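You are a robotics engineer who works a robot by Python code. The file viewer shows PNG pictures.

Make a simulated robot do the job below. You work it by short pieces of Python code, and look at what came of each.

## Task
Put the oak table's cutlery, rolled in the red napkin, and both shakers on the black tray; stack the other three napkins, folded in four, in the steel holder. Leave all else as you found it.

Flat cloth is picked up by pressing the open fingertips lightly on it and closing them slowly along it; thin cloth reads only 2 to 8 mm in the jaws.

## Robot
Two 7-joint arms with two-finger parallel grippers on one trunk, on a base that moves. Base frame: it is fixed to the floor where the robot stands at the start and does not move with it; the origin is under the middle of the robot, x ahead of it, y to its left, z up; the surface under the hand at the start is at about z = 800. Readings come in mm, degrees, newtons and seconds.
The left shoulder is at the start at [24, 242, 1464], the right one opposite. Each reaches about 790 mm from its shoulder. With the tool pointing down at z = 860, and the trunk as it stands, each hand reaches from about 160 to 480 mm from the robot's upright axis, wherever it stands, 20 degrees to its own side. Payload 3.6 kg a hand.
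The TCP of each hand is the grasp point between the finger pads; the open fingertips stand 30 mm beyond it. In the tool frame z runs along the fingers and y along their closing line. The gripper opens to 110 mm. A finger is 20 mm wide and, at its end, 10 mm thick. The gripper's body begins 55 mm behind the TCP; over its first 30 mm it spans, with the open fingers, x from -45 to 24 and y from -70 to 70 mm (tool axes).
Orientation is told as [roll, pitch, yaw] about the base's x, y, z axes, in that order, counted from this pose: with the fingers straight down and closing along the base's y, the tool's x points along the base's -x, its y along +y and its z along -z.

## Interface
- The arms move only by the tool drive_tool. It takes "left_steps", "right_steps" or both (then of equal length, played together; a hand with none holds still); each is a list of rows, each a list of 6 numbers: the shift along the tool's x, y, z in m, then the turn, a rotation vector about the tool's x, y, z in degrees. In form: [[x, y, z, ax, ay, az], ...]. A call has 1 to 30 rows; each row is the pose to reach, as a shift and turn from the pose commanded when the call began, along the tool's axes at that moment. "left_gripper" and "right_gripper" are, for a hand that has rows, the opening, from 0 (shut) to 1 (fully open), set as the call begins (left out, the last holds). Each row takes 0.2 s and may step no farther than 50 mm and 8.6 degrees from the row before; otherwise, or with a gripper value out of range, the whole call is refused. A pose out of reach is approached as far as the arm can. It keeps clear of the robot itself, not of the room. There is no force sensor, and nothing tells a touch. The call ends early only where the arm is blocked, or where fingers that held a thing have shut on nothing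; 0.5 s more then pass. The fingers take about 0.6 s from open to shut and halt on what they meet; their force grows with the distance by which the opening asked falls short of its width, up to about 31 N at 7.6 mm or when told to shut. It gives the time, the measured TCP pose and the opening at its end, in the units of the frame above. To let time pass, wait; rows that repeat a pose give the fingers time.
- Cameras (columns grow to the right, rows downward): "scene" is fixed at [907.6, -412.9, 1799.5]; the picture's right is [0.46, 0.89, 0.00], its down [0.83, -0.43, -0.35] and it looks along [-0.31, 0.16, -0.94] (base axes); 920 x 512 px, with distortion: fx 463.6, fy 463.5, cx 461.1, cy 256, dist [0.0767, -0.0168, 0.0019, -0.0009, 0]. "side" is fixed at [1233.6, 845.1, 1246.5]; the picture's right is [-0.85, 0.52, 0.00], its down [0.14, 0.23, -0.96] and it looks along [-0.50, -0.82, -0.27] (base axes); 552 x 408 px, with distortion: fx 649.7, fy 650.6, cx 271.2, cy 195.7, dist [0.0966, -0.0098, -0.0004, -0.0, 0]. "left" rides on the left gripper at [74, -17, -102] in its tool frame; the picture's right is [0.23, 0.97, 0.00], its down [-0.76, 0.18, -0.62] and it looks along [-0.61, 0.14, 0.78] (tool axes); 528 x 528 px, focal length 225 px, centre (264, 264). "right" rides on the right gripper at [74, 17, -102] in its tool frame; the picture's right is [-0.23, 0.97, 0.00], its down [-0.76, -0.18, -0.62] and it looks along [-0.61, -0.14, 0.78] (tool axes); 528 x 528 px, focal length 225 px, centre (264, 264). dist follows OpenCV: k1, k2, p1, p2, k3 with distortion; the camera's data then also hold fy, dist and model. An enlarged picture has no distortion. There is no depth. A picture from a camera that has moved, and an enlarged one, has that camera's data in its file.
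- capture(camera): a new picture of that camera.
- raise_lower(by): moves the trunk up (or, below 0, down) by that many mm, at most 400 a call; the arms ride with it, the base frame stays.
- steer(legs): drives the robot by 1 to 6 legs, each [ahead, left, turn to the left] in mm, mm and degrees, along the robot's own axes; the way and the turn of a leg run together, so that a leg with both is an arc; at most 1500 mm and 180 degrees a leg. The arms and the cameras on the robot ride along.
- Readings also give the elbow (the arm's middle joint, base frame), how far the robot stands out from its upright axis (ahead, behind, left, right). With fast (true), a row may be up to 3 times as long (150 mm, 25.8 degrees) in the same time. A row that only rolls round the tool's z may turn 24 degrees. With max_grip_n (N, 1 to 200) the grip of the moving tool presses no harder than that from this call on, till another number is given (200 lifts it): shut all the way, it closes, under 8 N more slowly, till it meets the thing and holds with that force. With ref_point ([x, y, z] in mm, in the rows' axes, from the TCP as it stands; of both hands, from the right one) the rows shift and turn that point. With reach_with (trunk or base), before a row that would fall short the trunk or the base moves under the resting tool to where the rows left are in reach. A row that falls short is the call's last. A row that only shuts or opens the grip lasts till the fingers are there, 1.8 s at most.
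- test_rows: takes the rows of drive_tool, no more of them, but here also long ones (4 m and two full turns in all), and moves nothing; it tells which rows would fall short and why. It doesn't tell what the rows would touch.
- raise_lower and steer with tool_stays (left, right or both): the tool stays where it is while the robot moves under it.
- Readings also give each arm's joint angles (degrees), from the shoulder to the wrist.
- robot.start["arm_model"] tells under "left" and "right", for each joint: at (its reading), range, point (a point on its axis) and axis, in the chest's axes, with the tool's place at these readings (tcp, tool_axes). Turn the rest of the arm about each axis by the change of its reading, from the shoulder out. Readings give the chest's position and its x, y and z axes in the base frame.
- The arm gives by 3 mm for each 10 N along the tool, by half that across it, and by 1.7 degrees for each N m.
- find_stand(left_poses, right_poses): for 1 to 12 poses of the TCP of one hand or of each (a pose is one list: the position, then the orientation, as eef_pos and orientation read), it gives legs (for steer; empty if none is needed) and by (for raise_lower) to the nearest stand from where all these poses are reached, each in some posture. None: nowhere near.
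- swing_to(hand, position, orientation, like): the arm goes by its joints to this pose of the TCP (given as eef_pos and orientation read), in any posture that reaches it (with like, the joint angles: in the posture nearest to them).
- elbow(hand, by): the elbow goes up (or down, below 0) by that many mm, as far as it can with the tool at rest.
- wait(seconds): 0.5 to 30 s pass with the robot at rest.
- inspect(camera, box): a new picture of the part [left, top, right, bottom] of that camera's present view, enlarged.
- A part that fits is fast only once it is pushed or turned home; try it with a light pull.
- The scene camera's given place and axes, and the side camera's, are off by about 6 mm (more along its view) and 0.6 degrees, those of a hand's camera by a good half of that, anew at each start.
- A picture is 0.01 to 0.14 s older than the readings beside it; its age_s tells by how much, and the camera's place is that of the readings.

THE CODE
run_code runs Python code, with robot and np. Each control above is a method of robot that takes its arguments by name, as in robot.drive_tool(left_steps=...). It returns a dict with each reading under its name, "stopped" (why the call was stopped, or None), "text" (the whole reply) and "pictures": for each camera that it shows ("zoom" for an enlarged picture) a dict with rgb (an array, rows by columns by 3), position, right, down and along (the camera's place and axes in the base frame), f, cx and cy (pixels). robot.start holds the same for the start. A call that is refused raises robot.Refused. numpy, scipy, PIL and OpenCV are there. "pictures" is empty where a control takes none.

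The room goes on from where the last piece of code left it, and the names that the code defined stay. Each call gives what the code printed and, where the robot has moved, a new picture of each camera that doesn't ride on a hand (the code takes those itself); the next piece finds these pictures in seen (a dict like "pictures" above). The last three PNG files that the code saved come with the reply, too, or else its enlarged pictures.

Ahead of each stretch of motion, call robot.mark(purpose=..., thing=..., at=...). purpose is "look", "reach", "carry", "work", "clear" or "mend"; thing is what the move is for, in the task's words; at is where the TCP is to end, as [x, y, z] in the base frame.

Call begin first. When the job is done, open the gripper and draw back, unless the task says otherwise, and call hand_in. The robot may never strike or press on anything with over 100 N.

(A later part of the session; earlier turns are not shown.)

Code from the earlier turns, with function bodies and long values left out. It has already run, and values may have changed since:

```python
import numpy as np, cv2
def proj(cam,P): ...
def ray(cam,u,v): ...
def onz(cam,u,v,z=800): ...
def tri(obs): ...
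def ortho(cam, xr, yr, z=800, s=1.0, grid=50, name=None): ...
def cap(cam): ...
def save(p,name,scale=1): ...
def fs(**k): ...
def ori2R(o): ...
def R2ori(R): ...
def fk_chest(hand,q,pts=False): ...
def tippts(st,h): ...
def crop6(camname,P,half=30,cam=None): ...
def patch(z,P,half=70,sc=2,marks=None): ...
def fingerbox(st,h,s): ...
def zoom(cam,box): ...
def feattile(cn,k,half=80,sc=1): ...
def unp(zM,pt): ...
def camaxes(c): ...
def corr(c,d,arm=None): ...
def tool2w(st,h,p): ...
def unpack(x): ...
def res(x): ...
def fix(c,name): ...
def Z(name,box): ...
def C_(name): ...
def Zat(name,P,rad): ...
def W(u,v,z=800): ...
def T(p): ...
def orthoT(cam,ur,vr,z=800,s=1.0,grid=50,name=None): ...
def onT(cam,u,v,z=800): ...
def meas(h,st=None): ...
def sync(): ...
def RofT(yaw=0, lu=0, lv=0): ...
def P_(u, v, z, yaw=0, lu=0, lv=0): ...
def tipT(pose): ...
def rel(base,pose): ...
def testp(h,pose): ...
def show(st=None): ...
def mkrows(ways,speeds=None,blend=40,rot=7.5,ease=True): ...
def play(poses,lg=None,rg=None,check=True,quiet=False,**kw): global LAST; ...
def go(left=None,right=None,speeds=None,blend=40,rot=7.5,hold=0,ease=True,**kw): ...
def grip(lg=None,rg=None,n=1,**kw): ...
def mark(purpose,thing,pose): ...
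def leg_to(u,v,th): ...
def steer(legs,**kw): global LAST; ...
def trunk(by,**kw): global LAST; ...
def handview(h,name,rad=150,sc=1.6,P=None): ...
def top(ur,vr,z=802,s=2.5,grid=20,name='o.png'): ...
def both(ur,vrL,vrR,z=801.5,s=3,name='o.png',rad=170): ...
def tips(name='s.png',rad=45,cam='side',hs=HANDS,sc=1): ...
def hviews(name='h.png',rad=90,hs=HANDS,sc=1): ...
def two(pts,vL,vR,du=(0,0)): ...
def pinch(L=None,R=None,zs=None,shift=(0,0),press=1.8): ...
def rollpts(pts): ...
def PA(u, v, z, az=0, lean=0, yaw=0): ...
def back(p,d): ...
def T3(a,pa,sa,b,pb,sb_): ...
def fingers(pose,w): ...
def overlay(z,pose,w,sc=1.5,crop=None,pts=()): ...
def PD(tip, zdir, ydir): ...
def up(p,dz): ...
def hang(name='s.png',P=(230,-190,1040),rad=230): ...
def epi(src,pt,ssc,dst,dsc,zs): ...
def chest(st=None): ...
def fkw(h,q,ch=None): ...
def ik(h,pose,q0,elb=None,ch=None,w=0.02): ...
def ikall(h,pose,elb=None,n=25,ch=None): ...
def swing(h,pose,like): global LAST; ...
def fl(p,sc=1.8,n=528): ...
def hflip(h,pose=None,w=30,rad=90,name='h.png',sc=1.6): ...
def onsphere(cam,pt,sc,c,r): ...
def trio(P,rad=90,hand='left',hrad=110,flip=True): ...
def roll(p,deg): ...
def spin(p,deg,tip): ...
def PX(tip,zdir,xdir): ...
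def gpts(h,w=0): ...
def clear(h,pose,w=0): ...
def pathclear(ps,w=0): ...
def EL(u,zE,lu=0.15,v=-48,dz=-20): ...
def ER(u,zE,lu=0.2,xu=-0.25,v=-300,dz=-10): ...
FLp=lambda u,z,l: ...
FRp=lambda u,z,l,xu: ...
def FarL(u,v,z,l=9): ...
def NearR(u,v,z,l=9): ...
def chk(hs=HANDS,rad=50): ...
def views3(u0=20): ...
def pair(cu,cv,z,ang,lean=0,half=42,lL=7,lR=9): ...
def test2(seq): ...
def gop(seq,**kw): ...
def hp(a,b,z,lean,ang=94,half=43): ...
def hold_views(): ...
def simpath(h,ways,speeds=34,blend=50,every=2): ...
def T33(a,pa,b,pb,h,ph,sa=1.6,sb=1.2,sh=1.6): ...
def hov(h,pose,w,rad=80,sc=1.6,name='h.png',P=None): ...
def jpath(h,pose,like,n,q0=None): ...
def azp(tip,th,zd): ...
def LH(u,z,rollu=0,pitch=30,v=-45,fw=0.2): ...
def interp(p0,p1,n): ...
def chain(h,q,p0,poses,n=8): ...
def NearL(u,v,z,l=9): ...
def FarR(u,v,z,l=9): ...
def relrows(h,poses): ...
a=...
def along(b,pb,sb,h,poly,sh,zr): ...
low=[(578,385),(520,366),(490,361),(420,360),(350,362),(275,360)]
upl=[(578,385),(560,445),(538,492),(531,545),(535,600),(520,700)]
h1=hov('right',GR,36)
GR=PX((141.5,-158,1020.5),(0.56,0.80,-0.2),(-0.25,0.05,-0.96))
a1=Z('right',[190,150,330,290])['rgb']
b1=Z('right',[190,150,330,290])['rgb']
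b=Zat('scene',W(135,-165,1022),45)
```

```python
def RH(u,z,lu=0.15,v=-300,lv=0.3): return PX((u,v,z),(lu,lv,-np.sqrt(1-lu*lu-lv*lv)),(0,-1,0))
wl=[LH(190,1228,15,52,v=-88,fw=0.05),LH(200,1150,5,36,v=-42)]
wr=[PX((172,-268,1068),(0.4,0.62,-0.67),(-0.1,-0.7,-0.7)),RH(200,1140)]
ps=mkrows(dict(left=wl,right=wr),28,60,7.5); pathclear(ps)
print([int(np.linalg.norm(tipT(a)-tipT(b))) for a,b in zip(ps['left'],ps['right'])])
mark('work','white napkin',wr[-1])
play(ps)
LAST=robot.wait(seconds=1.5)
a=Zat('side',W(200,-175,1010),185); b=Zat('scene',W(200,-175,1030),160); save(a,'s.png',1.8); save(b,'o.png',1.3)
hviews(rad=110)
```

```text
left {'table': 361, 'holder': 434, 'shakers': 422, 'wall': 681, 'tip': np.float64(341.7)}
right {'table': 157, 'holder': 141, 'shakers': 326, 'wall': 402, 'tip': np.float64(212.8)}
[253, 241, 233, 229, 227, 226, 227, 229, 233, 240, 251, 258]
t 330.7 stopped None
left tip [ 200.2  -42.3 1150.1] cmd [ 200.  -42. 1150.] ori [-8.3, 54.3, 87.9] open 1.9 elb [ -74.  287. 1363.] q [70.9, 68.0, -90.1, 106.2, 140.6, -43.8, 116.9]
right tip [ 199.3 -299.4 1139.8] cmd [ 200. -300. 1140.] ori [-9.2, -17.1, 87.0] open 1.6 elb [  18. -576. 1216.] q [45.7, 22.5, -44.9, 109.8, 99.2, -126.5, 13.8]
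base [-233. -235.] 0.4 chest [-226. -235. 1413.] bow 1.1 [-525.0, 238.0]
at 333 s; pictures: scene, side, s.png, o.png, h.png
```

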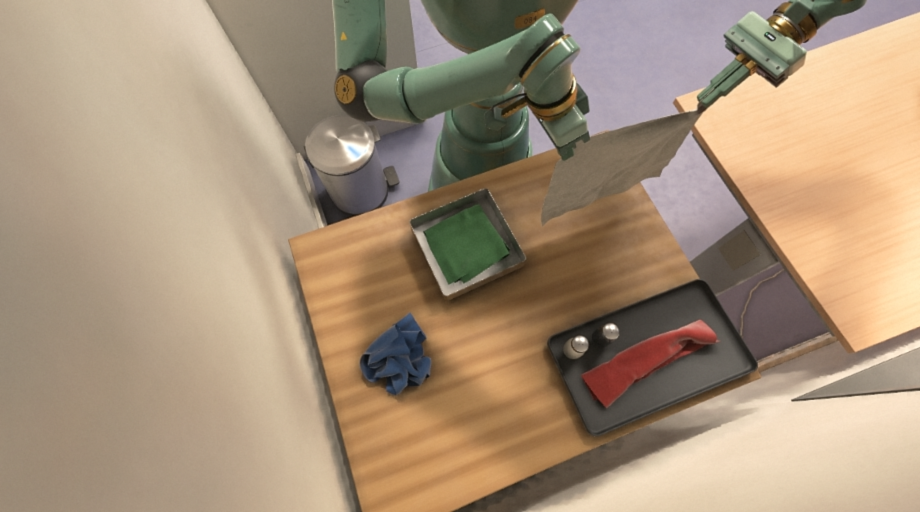

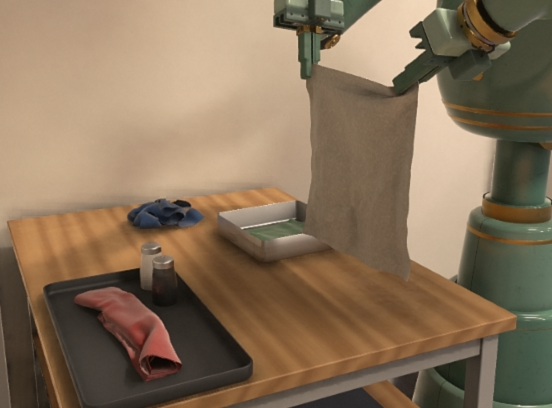

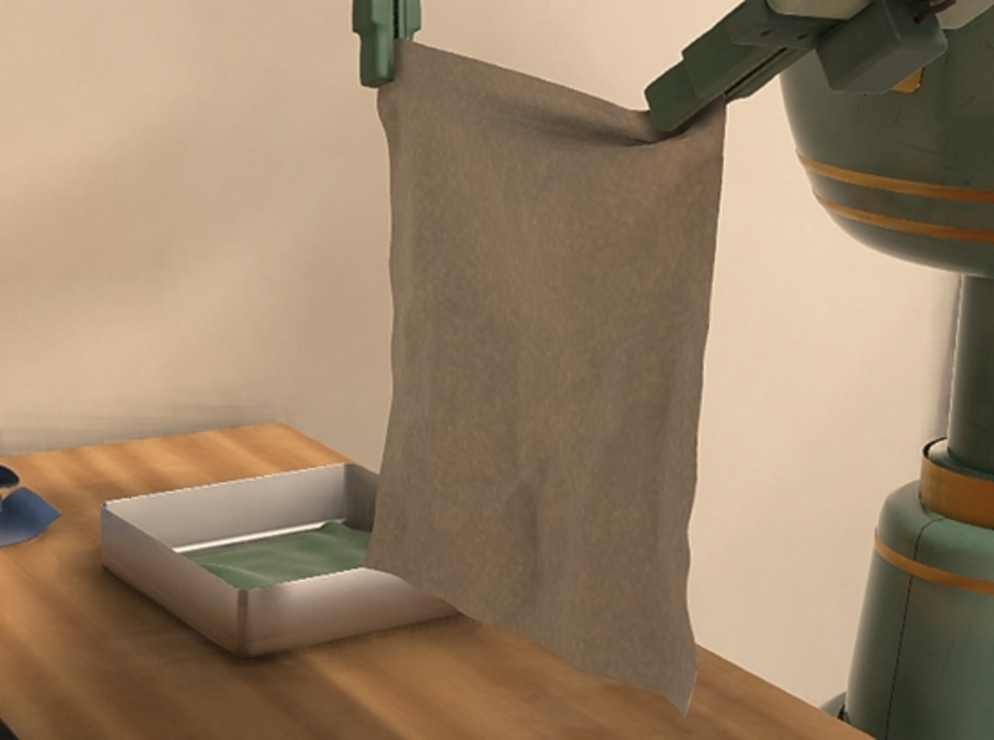

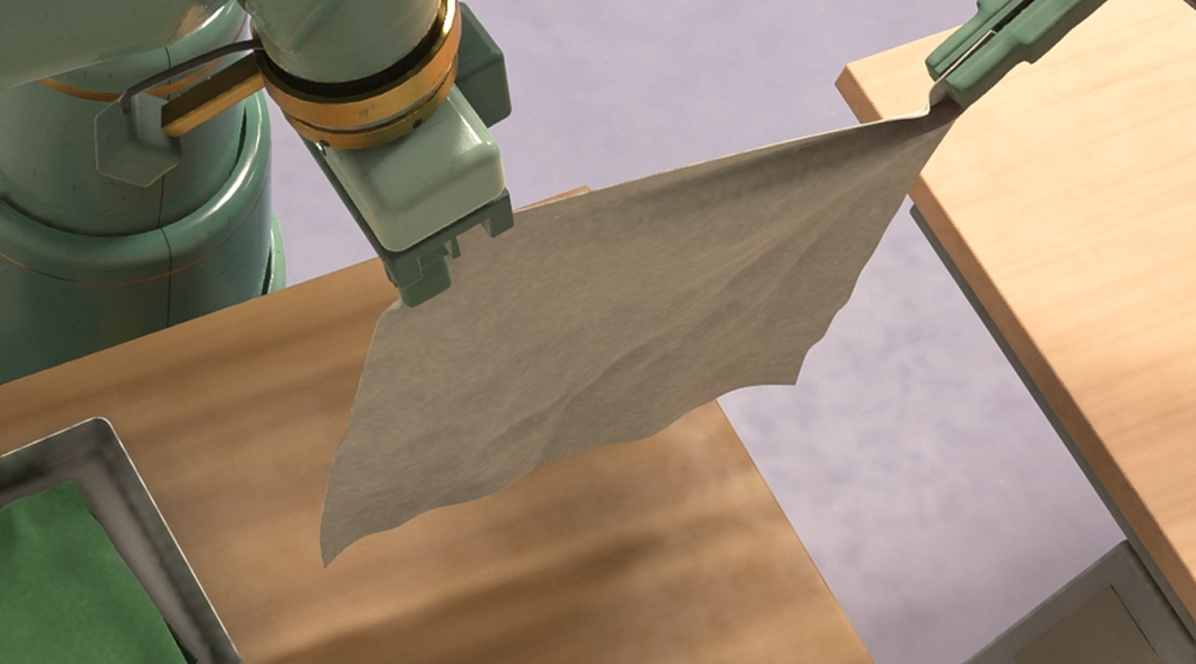

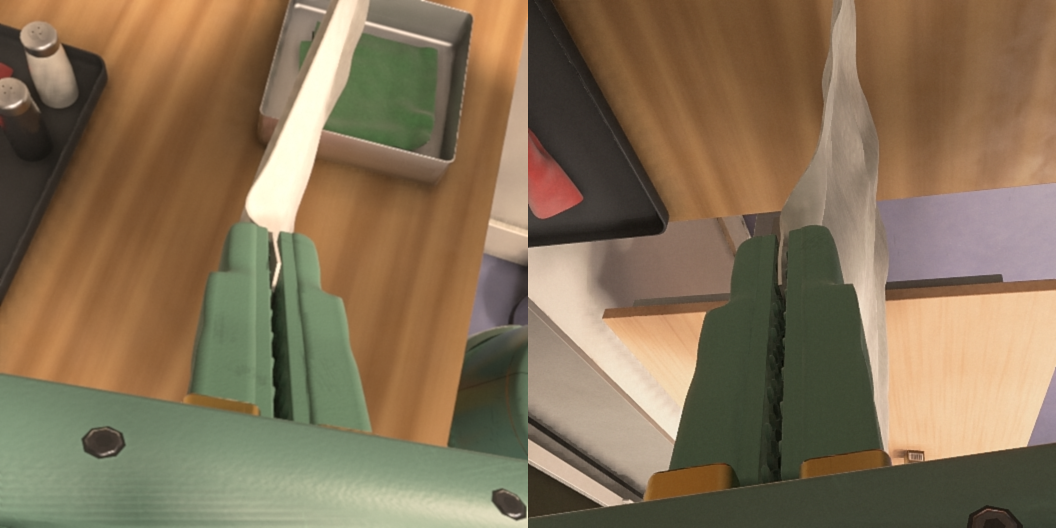

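```python
print('BL',T3(b,(795,384),1.3,a,(686,716),1.8),'BR',T3(b,(325,567),1.3,a,(363,566),1.8))
print('TL',epi(b,(997,32),1.3,a,1.8,[1165,1175,1185]),'edge',T3(b,(925,115),1.3,a,(640,110),1.8))
def LE(u,zE,r=0,pitch=28,v=-43): return LH(u,zE-12,r,pitch,v=v)
def RE(u,zE,lu=0.05,v=-300): return RH(u,zE-19,lu,v=v)
wl=[LE(60,1118,5,32),LE(38,1090),LE(82,1064),LE(142,1012),LE(212,944),LE(272,930,0)]
wr=[RE(60,1118),RE(38,1090),RE(82,1064),RE(142,1012),RE(212,944),RE(272,930,0.12)]
fl=[LH(205,922,12,28,v=-43),LH(142,892,28,28,v=-43),LH(98,850,42,28,v=-43),LH(82,815,50,28,v=-43)]
fr=[RH(205,918,0.2),RH(142,890,0.4),RH(100,850,0.55),RH(86,817,0.6)]
print(robot.test_rows(left_steps=relrows('left',wl+fl),right_steps=relrows('right',wr+fr))['text'])
for p,q_ in zip(wl+fl,wr+fr): print(clear('left',p,18),clear('right',q_,18))
```

```text
BL (array([205.8,  -7.7, 888.4]), 2.0) BR (array([ 209.1, -295.4,  871. ]), 1.3)
TL [(1165, [191.0, -29.0], [715.0, 76.0]), (1175, [196.0, -38.0], [692.0, 50.0]), (1185, [202.0, -47.0], [669.0, 25.0])] edge (array([ 205.3,  -62.7, 1147.3]), 2.0)
every row is in reach
{'table': 310, 'holder': 410, 'shakers': 488, 'wall': 804, 'tip': np.float64(296.5)} {'table': 369, 'holder': 257, 'shakers': 430, 'wall': 407, 'tip': np.float64(296.0)}
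{'table': 277, 'holder': 395, 'shakers': 493, 'wall': 804, 'tip': np.float64(269.6)} {'table': 341, 'holder': 230, 'shakers': 436, 'wall': 407, 'tip': np.float64(268.0)}
{'table': 251, 'holder': 377, 'shakers': 449, 'wall': 804, 'tip': np.float64(243.6)} {'table': 315, 'holder': 203, 'shakers': 386, 'wall': 407, 'tip': np.float64(242.0)}
{'table': 199, 'holder': 349, 'shakers': 384, 'wall': 804, 'tip': np.float64(191.6)} {'table': 263, 'holder': 152, 'shakers': 311, 'wall': 407, 'tip': np.float64(190.0)}
{'table': 131, 'holder': 318, 'shakers': 315, 'wall': 804, 'tip': np.float64(123.6)} {'table': 195, 'holder': 88, 'shakers': 215, 'wall': 407, 'tip': np.float64(122.0)}
{'table': 117, 'holder': 311, 'shakers': 272, 'wall': 804, 'tip': np.float64(109.6)} {'table': 176, 'holder': 73, 'shakers': 164, 'wall': 407, 'tip': np.float64(106.7)}
{'table': 118, 'holder': 316, 'shakers': 318, 'wall': 806, 'tip': np.float64(110.1)} {'table': 177, 'holder': 80, 'shakers': 231, 'wall': 407, 'tip': np.float64(112.2)}
{'table': 83, 'holder': 315, 'shakers': 364, 'wall': 807, 'tip': np.float64(76.5)} {'table': 130, 'holder': 61, 'shakers': 292, 'wall': 407, 'tip': np.float64(80.6)}
{'table': 33, 'holder': 311, 'shakers': 399, 'wall': 805, 'tip': np.float64(32.7)} {'table': 73, 'holder': 46, 'shakers': 334, 'wall': 407, 'tip': np.float64(38.0)}
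{'table': -5, 'holder': 311, 'shakers': 412, 'wall': 804, 'tip': np.float64(-2.8)} {'table': 34, 'holder': 40, 'shakers': 349, 'wall': 407, 'tip': np.float64(4.1)}
at 333 s; pictures: scene, side
```

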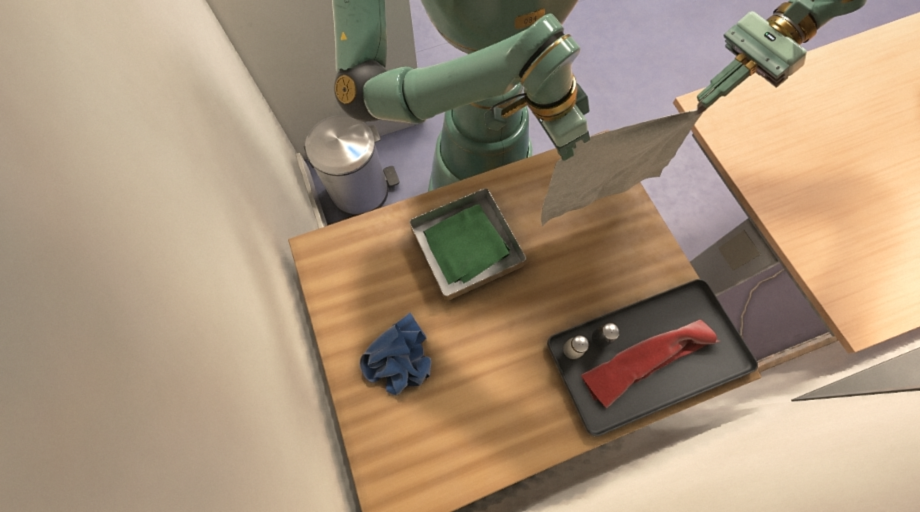

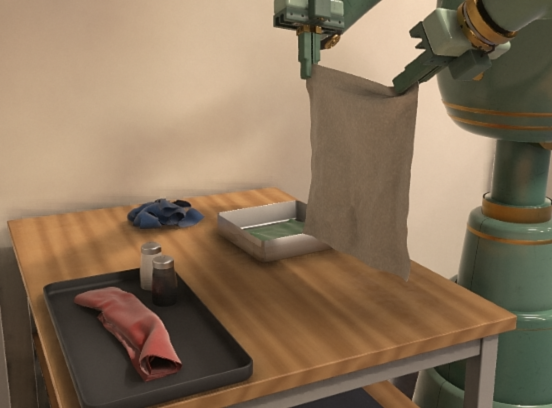

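```python
def LE(u,zE,r=0,pitch=28,v=-44): return LH(u,zE-22,r,pitch,v=v)
wl=[LE(62,1118,5,31),LE(38,1090),LE(82,1064),LE(142,1012),LE(212,944),LE(270,930,0)]
wr=[RE(62,1118),RE(38,1090),RE(82,1064),RE(142,1012),RE(212,944),RE(270,930,0.12)]
ps=mkrows(dict(left=wl,right=wr),speeds=[26,13,16,20,20,18],blend=[30,12,25,30,25]); pathclear(ps); print(len(ps['left']))
mark('work','white napkin',wr[-1])
play(ps)
a=Zat('side',W(160,-165,860),170); save(a,'s.png',1.8)
zz=top((-10,300),(-360,10),z=802,s=2.6)
```

```text
left {'table': 107, 'holder': 309, 'shakers': 275, 'wall': 805, 'tip': np.float64(99.6)}
right {'table': 176, 'holder': 74, 'shakers': 168, 'wall': 407, 'tip': np.float64(107.8)}
25
TEST: left hand would fall short: row 25 (row 25: the arm is stretched; short by 4.0 mm and 0.0 degrees; the last pose is in reach with the trunk moved by -100.0 mm; with reach_with the robot looks for a place from which the rows are in reach)
at 333 s; pictures: scene, side, s.png, o.png
```

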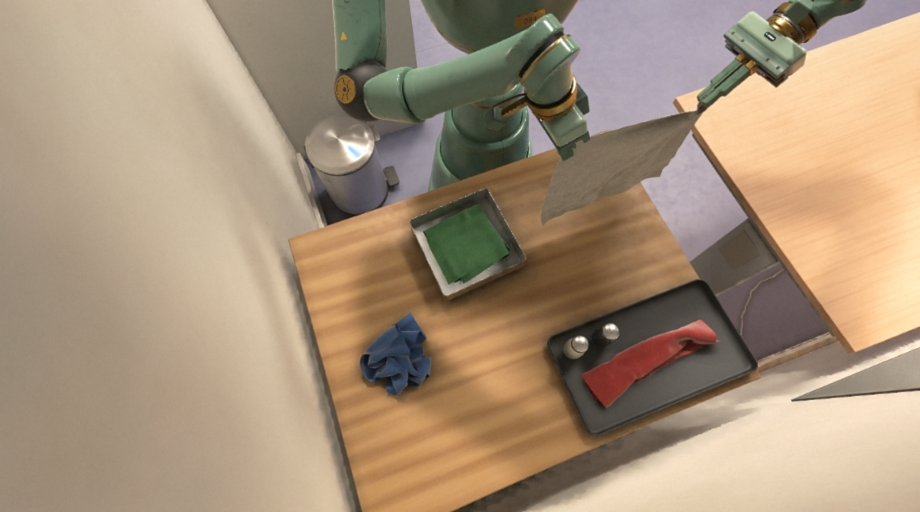

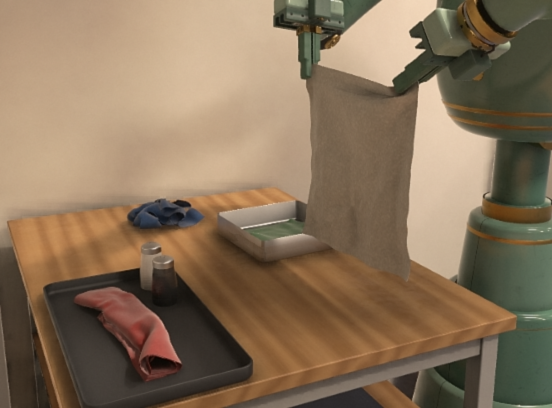

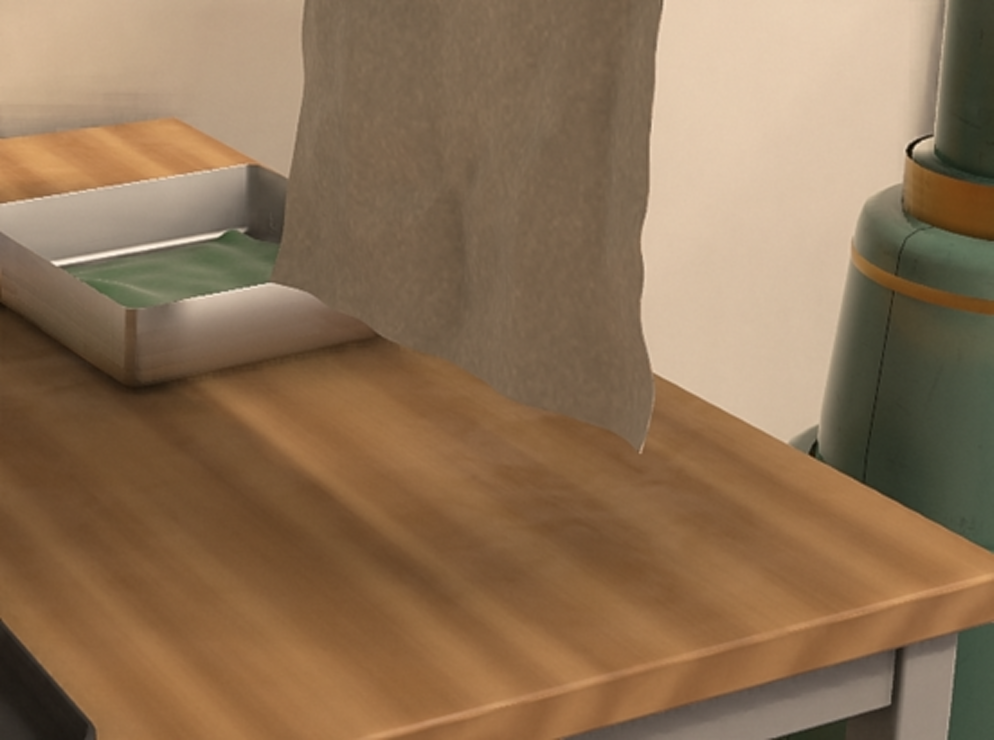

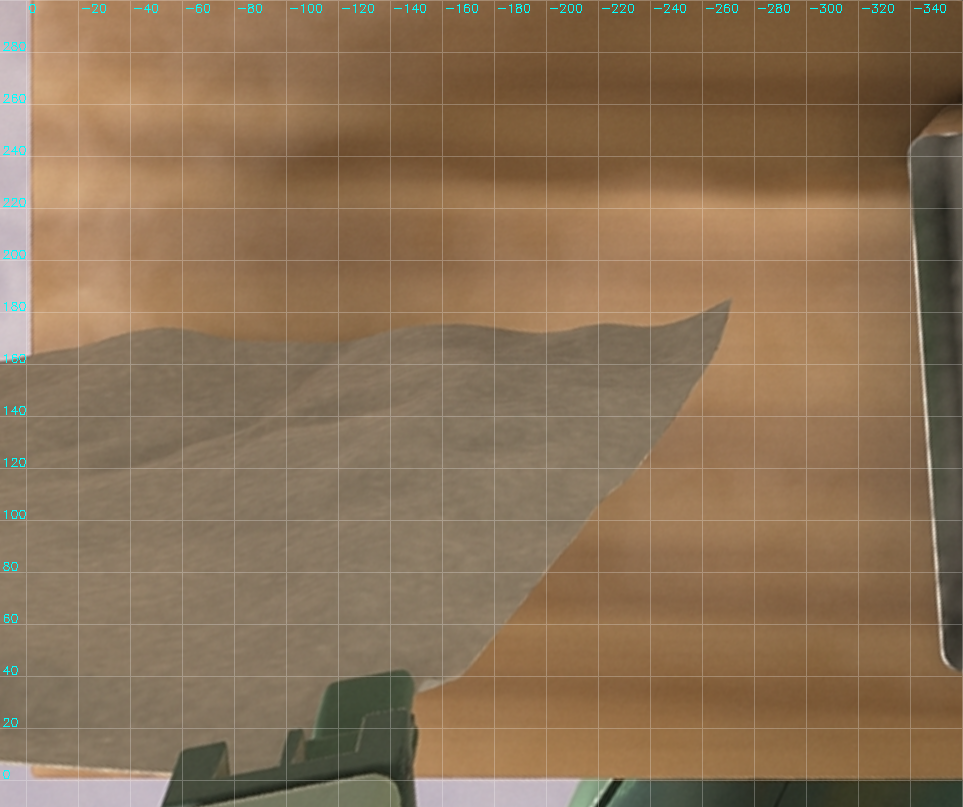

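```python
trunk(-55)
wl=[LE(62,1110,5,31),LE(38,1090),LE(82,1064),LE(142,1012),LE(212,944),LE(270,930,0)]
wr=[RE(62,1110),RE(38,1090),RE(82,1064),RE(142,1012),RE(212,944),RE(270,930,0.12)]
ps=mkrows(dict(left=wl,right=wr),speeds=[26,13,16,20,20,18],blend=[30,12,25,30,25])
play(ps)
a=Zat('side',W(160,-165,860),170); save(a,'s.png',1.8)
zz=top((-10,300),(-360,10),z=802,s=2.6)
```

```text
t 334.4 stopped None
left tip [ 199.   -42.2 1096.4] cmd [ 199.   -42.2 1096.4] ori [-8.3, 54.2, 88.0] open 1.9 elb [ -85.  285. 1273.] q [52.1, 67.6, -65.6, 108.1, 131.5, -51.3, 126.9]
right tip [ 199.2 -299.7 1085.8] cmd [ 199.2 -299.7 1085.8] ori [-9.3, -17.3, 86.7] open 1.6 elb [  53. -628. 1249.] q [67.1, 34.4, -71.4, 111.5, 98.9, -97.6, 10.8]
base [-233. -235.] 0.4 chest [-219. -235. 1357.] bow 2.1 [-470.0, 293.0]
t 340.0 stopped None
left tip [269.9 -44.3 906.9] cmd [270. -44. 908.] ori [-0.1, 62.6, 96.8] open 1.9 elb [ -28.  160. 1145.] q [37.6, 33.4, -50.5, 50.0, 144.8, -71.6, 95.1]
right tip [ 270.3 -299.1  910.9] cmd [ 270. -300.  911.] ori [-7.6, -17.1, 86.9] open 1.6 elb [  43. -565. 1178.] q [54.0, 21.7, -73.0, 74.1, 83.5, -75.4, -22.6]
base [-233. -235.] 0.4 chest [-219. -235. 1357.] bow 2.1 [-470.0, 293.0]
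at 340 s; pictures: scene, side, s.png, o.png
```

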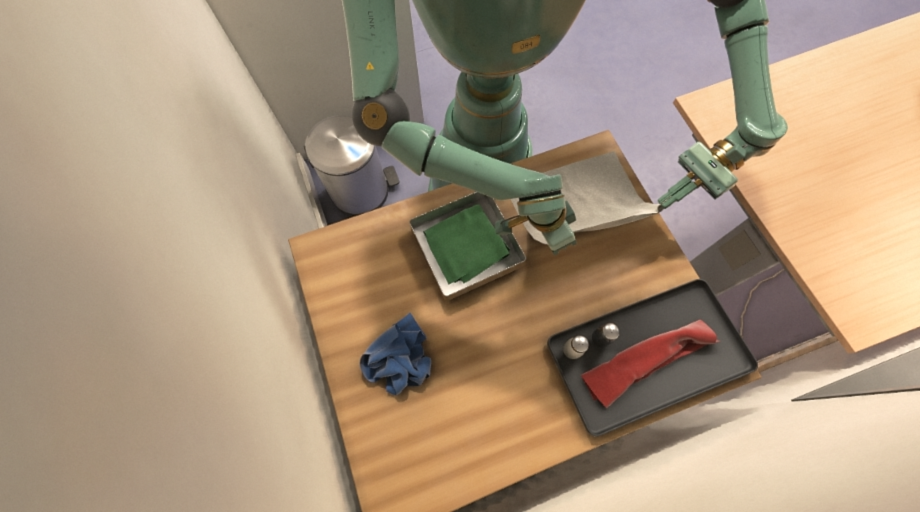

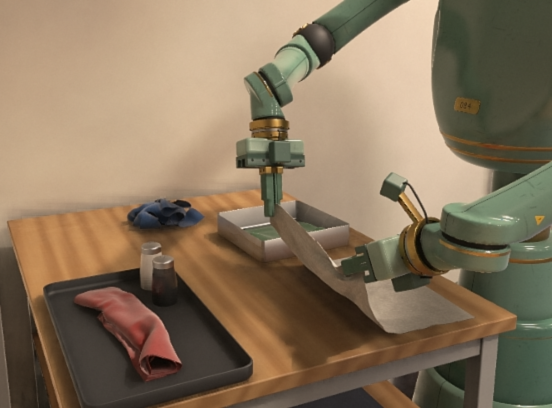

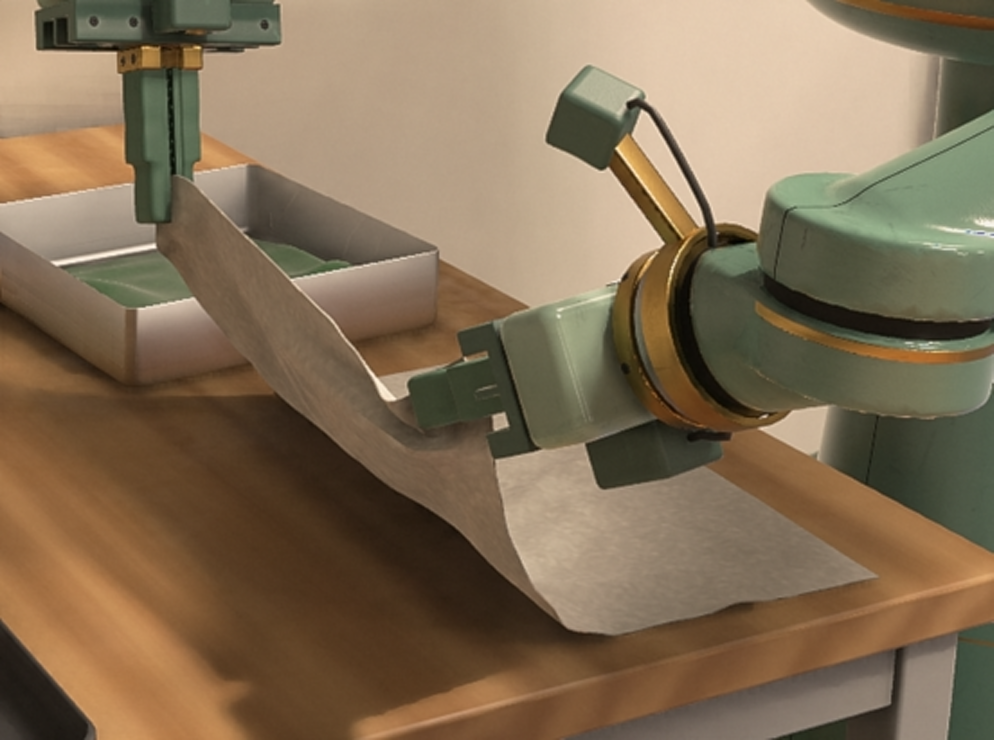

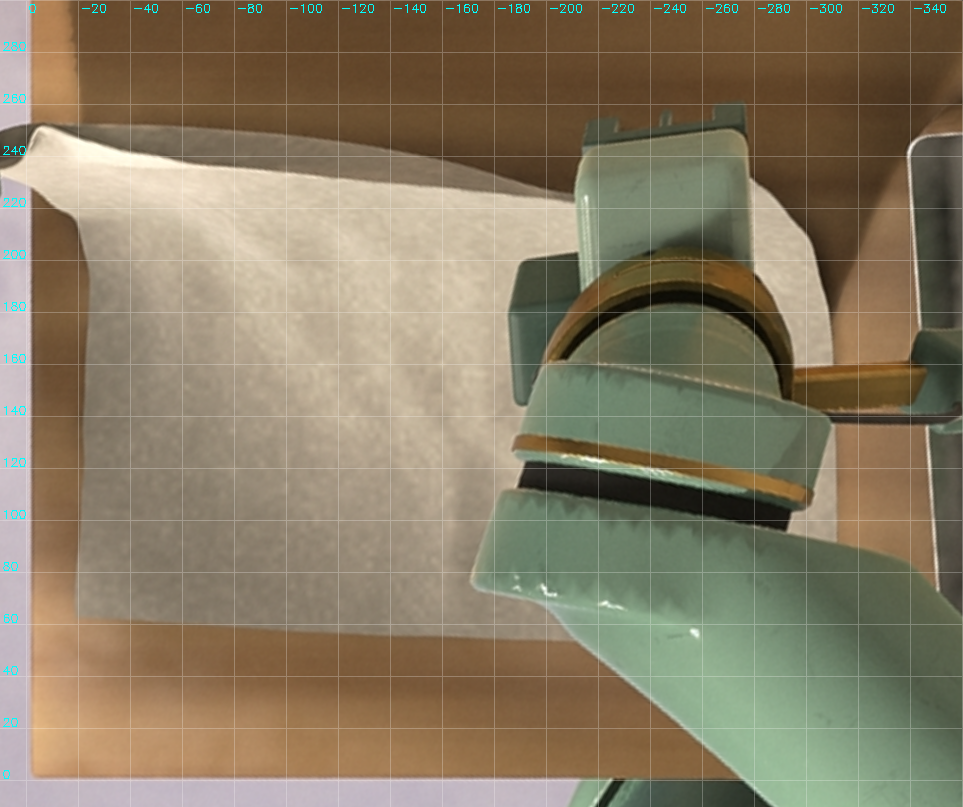

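```python
fl=[LH(212,912,10,28,v=-42),LH(150,888,26,28,v=-42),LH(106,850,40,28,v=-41),LH(92,824,46,28,v=-41)]
fr=[RH(207,912,0.2),RH(143,887,0.4),RH(99,848,0.55),RH(85,820,0.6)]
ps=mkrows(dict(left=fl,right=fr),speeds=[22,22,18,11],blend=30); pathclear(ps,18)
mark('work','white napkin',fr[-1])
play(ps)
a=Zat('side',W(130,-140,820),135); save(a,'s.png',1.8)
zz=top((10,240),(-350,10),z=806,s=3)
hviews(rad=130,sc=1.4)
```

```text
left {'table': 5, 'holder': 308, 'shakers': 277, 'wall': 804, 'tip': np.float64(6.4)}
right {'table': 37, 'holder': 41, 'shakers': 175, 'wall': 407, 'tip': np.float64(7.1)}
t 343.3 stopped None
left tip [ 92.5 -41.5 823.2] cmd [ 92. -41. 824.] ori [-57.1, 33.2, 26.2] open 1.9 elb [-175.  189. 1102.] q [2.7, 38.3, -32.8, 71.8, 135.6, -63.2, 31.4]
right tip [  85.6 -300.4  819.2] cmd [  85. -300.  820.] ori [-40.3, -13.4, 95.8] open 1.6 elb [-123. -624. 1091.] q [17.1, 33.6, -80.6, 103.3, -4.3, -59.1, 15.1]
base [-233. -235.] 0.4 chest [-219. -235. 1357.] bow 2.1 [-470.0, 293.0]
at 343 s; pictures: scene, side, s.png, o.png, h.png
```

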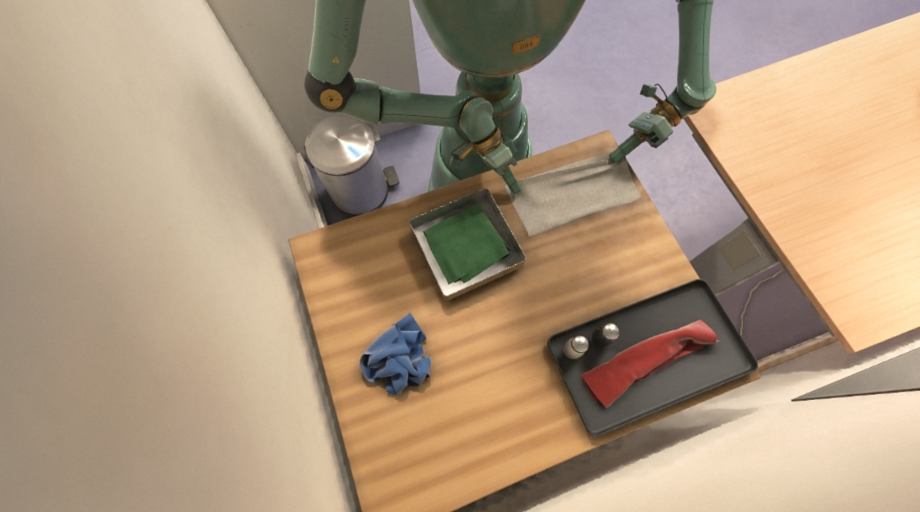

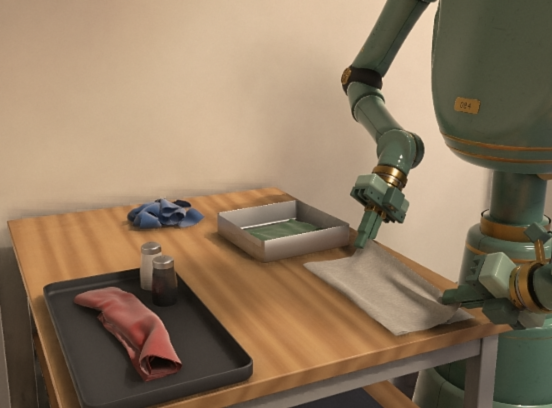

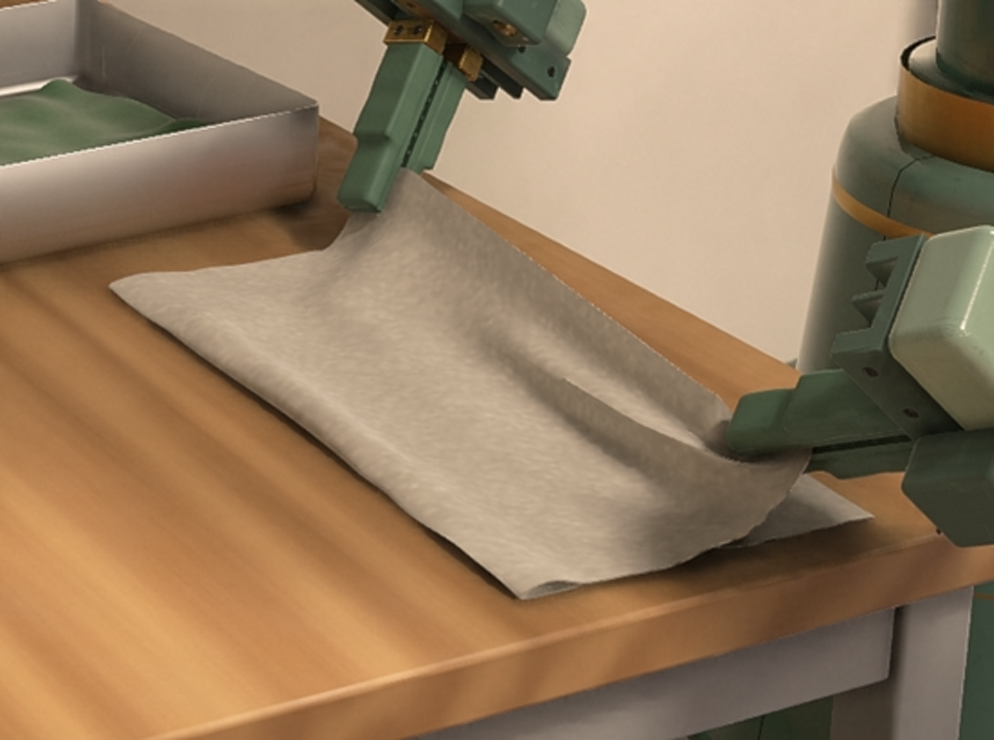

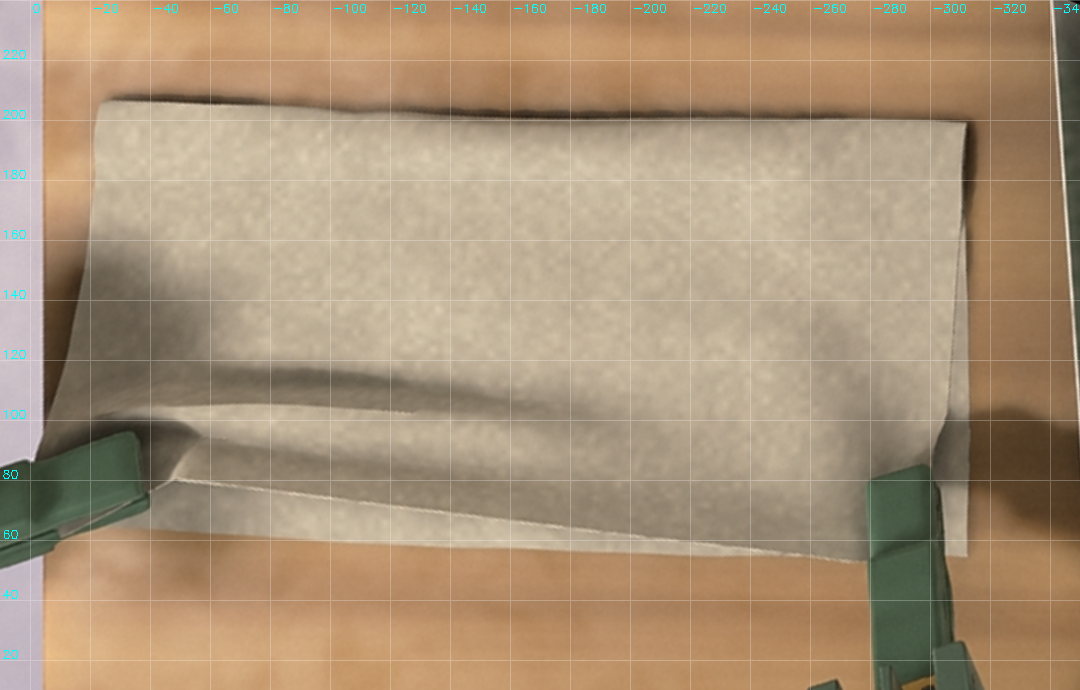

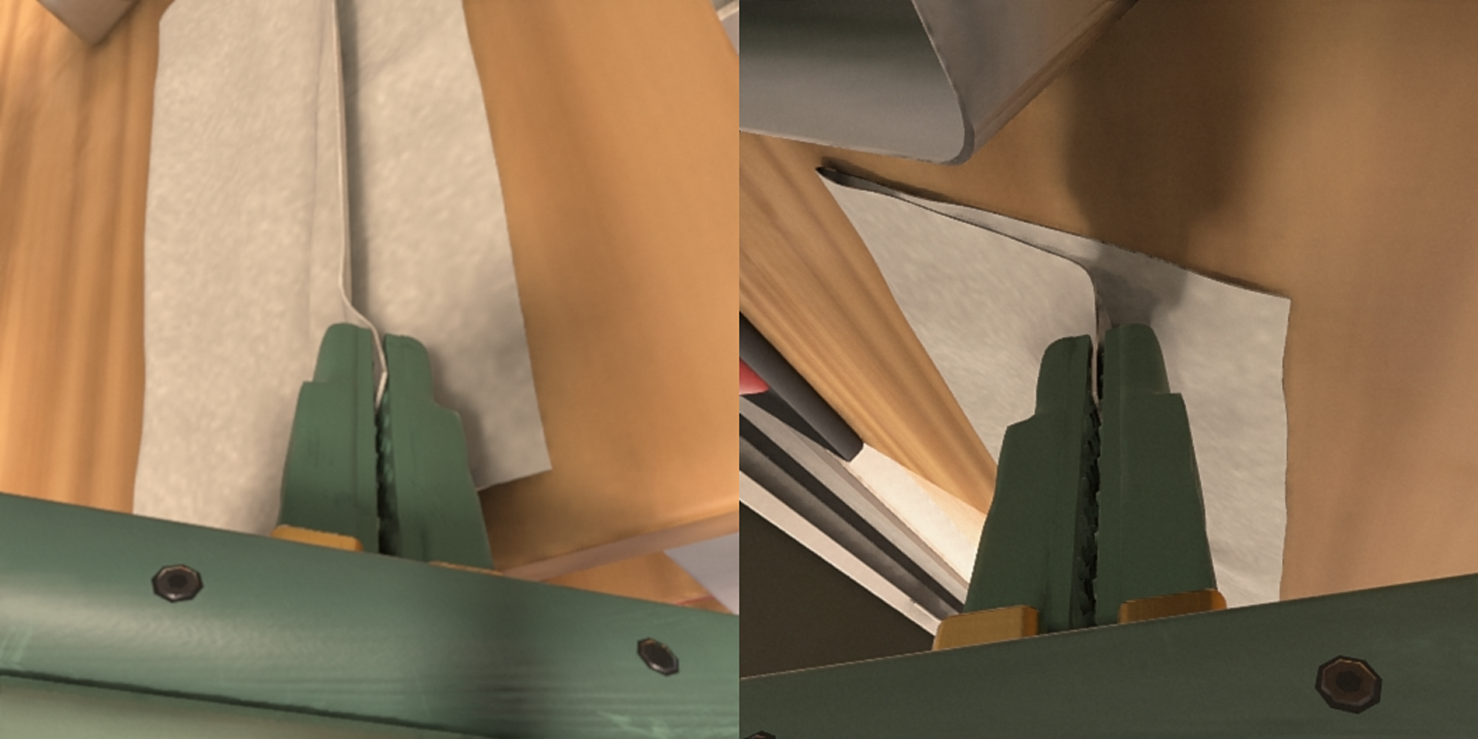

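```python
l0=LH(87,823,46,28,v=-41); r0=RH(84,819,0.6)
mark('clear','white napkin',back(r0,40))
go(left=[l0],right=[r0],speeds=6,quiet=True)
grip(lg=18,rg=18,quiet=True)
PG=pair(133,-165,880,180,0,49,8,7)
wl=[back(l0,42),PX((62,-40,905),(0.2,-0.5,-0.84),(-1,-0.2,0)),PG[0]]
wr=[back(r0,42),PX((115,-290,915),(0.15,0.2,-0.95),(0.65,-0.75,0)),PG[1]]
ps=mkrows(dict(left=wl,right=wr),[16,34,34],[14,50],7.8); pathclear(ps,18); print(len(ps['left']))
n0=4
if play({h:ps[h][:n0] for h in ps},quiet=True):
    a=Zat('side',W(130,-140,820),135); save(a,'s.png',1.8)
    zz=top((10,240),(-350,10),z=804,s=3)
    show()
```

```text
left {'table': 7, 'holder': 181, 'shakers': 354, 'wall': 631, 'tip': np.float64(8.5)}
right {'table': 41, 'holder': 42, 'shakers': 197, 'wall': 395, 'tip': np.float64(11.1)}
17
t 346.5 stopped None
left tip [ 74.7 -11.6 852.6] cmd [ 75.1 -11.4 852.9] ori [-53.0, 26.0, 24.5] open 17.8 elb [-194.  232. 1137.] q [-2.1, 48.9, -32.5, 85.9, 130.5, -56.8, 32.4]
right tip [  69.1 -309.   860.6] cmd [  68.8 -307.9  861.2] ori [-36.1, -10.8, 100.7] open 17.8 elb [-110. -650. 1111.] q [21.3, 39.1, -82.5, 116.0, 10.1, -67.8, 7.3]
base [-233. -235.] 0.4 chest [-219. -235. 1356.] bow 2.3 [-470.0, 293.0]
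at 346 s; pictures: scene, side, s.png, o.png
```

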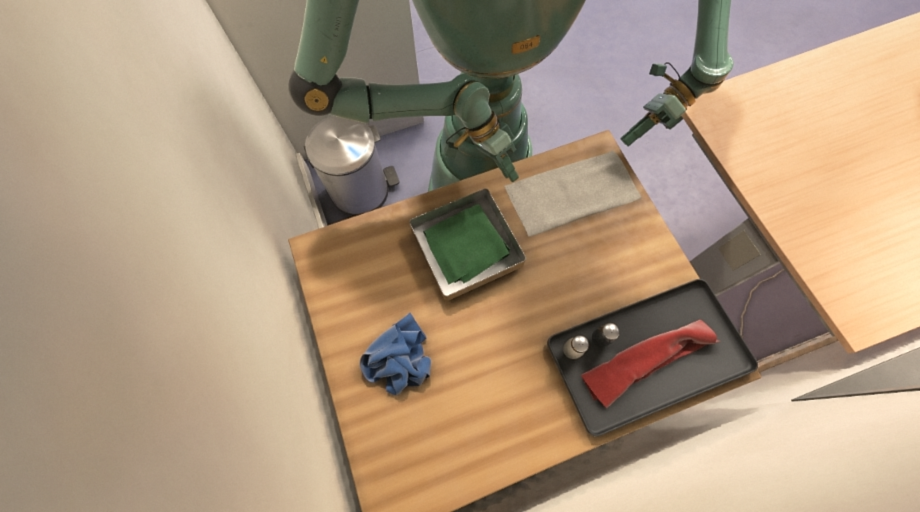

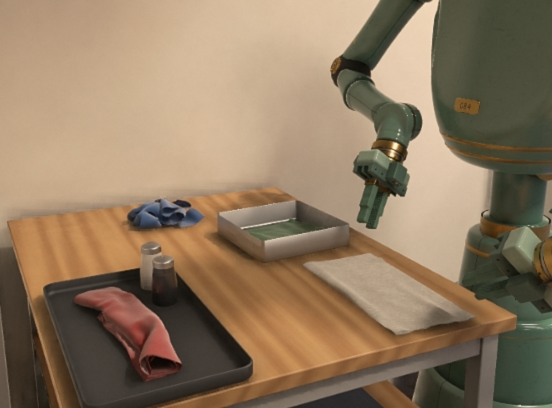

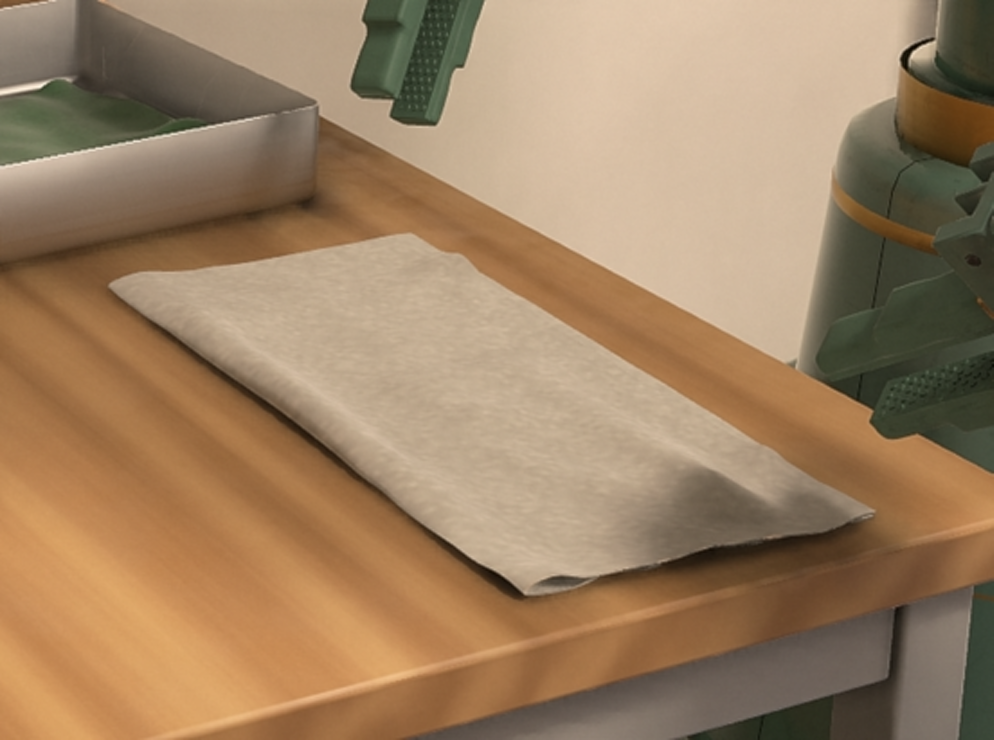

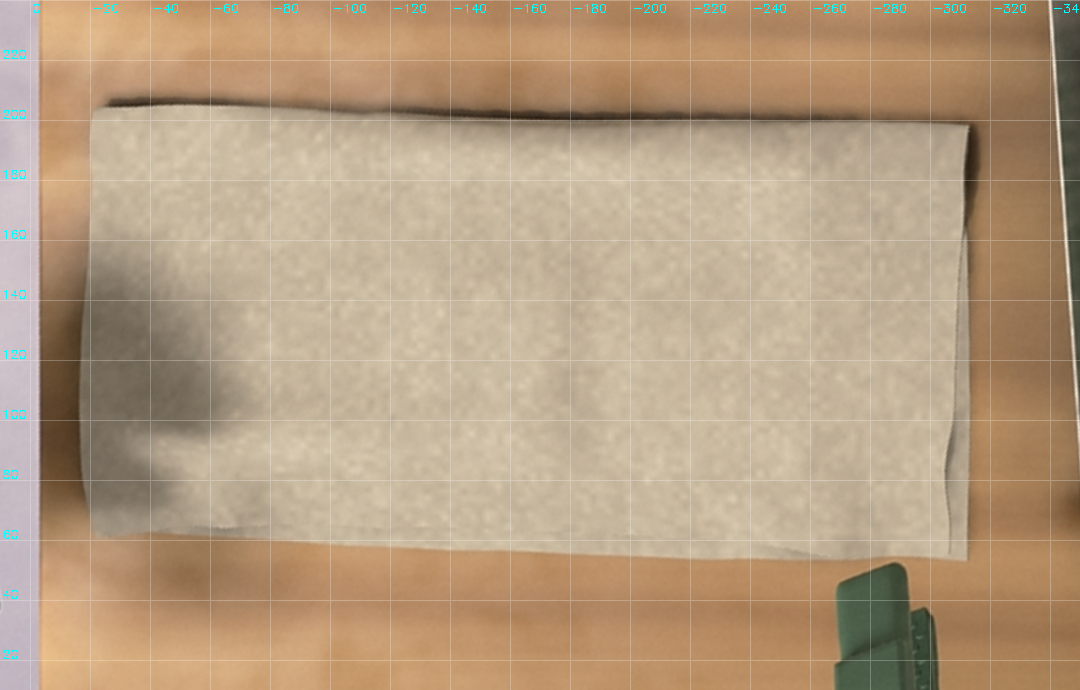

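```python
PG=pair(133,-164.5,885,178.6,0,48,8,7)
wl=[PX((66,-50,895),(0.2,-0.5,-0.84),(-1,-0.2,0)),PG[0]]
wr=[PX((120,-285,900),(0.15,0.2,-0.95),(0.65,-0.75,0)),PG[1]]
mark('reach','white napkin',pair(133,-164.5,801,178.6,0,48,8,7)[1])
if go(left=wl,right=wr,speeds=34,blend=50,rot=7.8,lg=40,rg=40):
    trunk(-50)
    PP=pair(133,-164.5,801,178.6,0,48,8,7); print(testp('left',PP[0]),testp('right',PP[1]))
    zc=Z('left',[0,100,528,400]); orthoT(zc,(30,150),(-340,0),z=802,s=4,grid=10,name='h.png')
    zc=Z('right',[0,80,528,400]); orthoT(zc,(110,230),(-340,0),z=803,s=4,grid=10,name='o.png')
    z=Zat('side',W(133,-165,825),85); save(z,'s.png',1.6)
```

```text
t 349.7 stopped None
left tip [  85.2 -157.5  884.7] cmd [  85.  -158.3  884.5] ori [-0.2, -8.1, -7.3] open 39.7 elb [ -76.  101. 1084.] q [24.5, 22.3, -63.4, 109.5, 61.9, -116.7, 103.0]
right tip [ 184.  -170.3  884.1] cmd [ 184.  -170.7  885. ] ori [0.1, -7.1, 173.2] open 39.7 elb [  58. -400. 1193.] q [59.6, -8.6, -88.0, 49.2, 94.9, -93.3, -91.1]
base [-233. -235.] 0.4 chest [-219. -235. 1356.] bow 2.3 [-470.0, 293.0]
t 350.9 stopped None
left tip [  84.9 -158.   834.6] cmd [  84.9 -158.   834.6] ori [-0.1, -8.1, -7.6] open 39.7 elb [-128.   64. 1005.] q [12.1, 14.4, -48.4, 110.7, 53.5, -124.0, 92.3]
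right tip [ 182.9 -170.5  835. ] cmd [ 182.9 -170.5  835. ] ori [0.1, -7.1, 173.2] open 39.7 elb [  41. -399. 1110.] q [51.4, -9.1, -69.9, 52.7, 80.9, -105.3, -89.0]
base [-233. -235.] 0.4 chest [-211. -234. 1307.] bow 3.5 [-420.0, 343.0]
every row is in reach every row is in reach
at 351 s; pictures: scene, side, h.png, o.png, s.png
```

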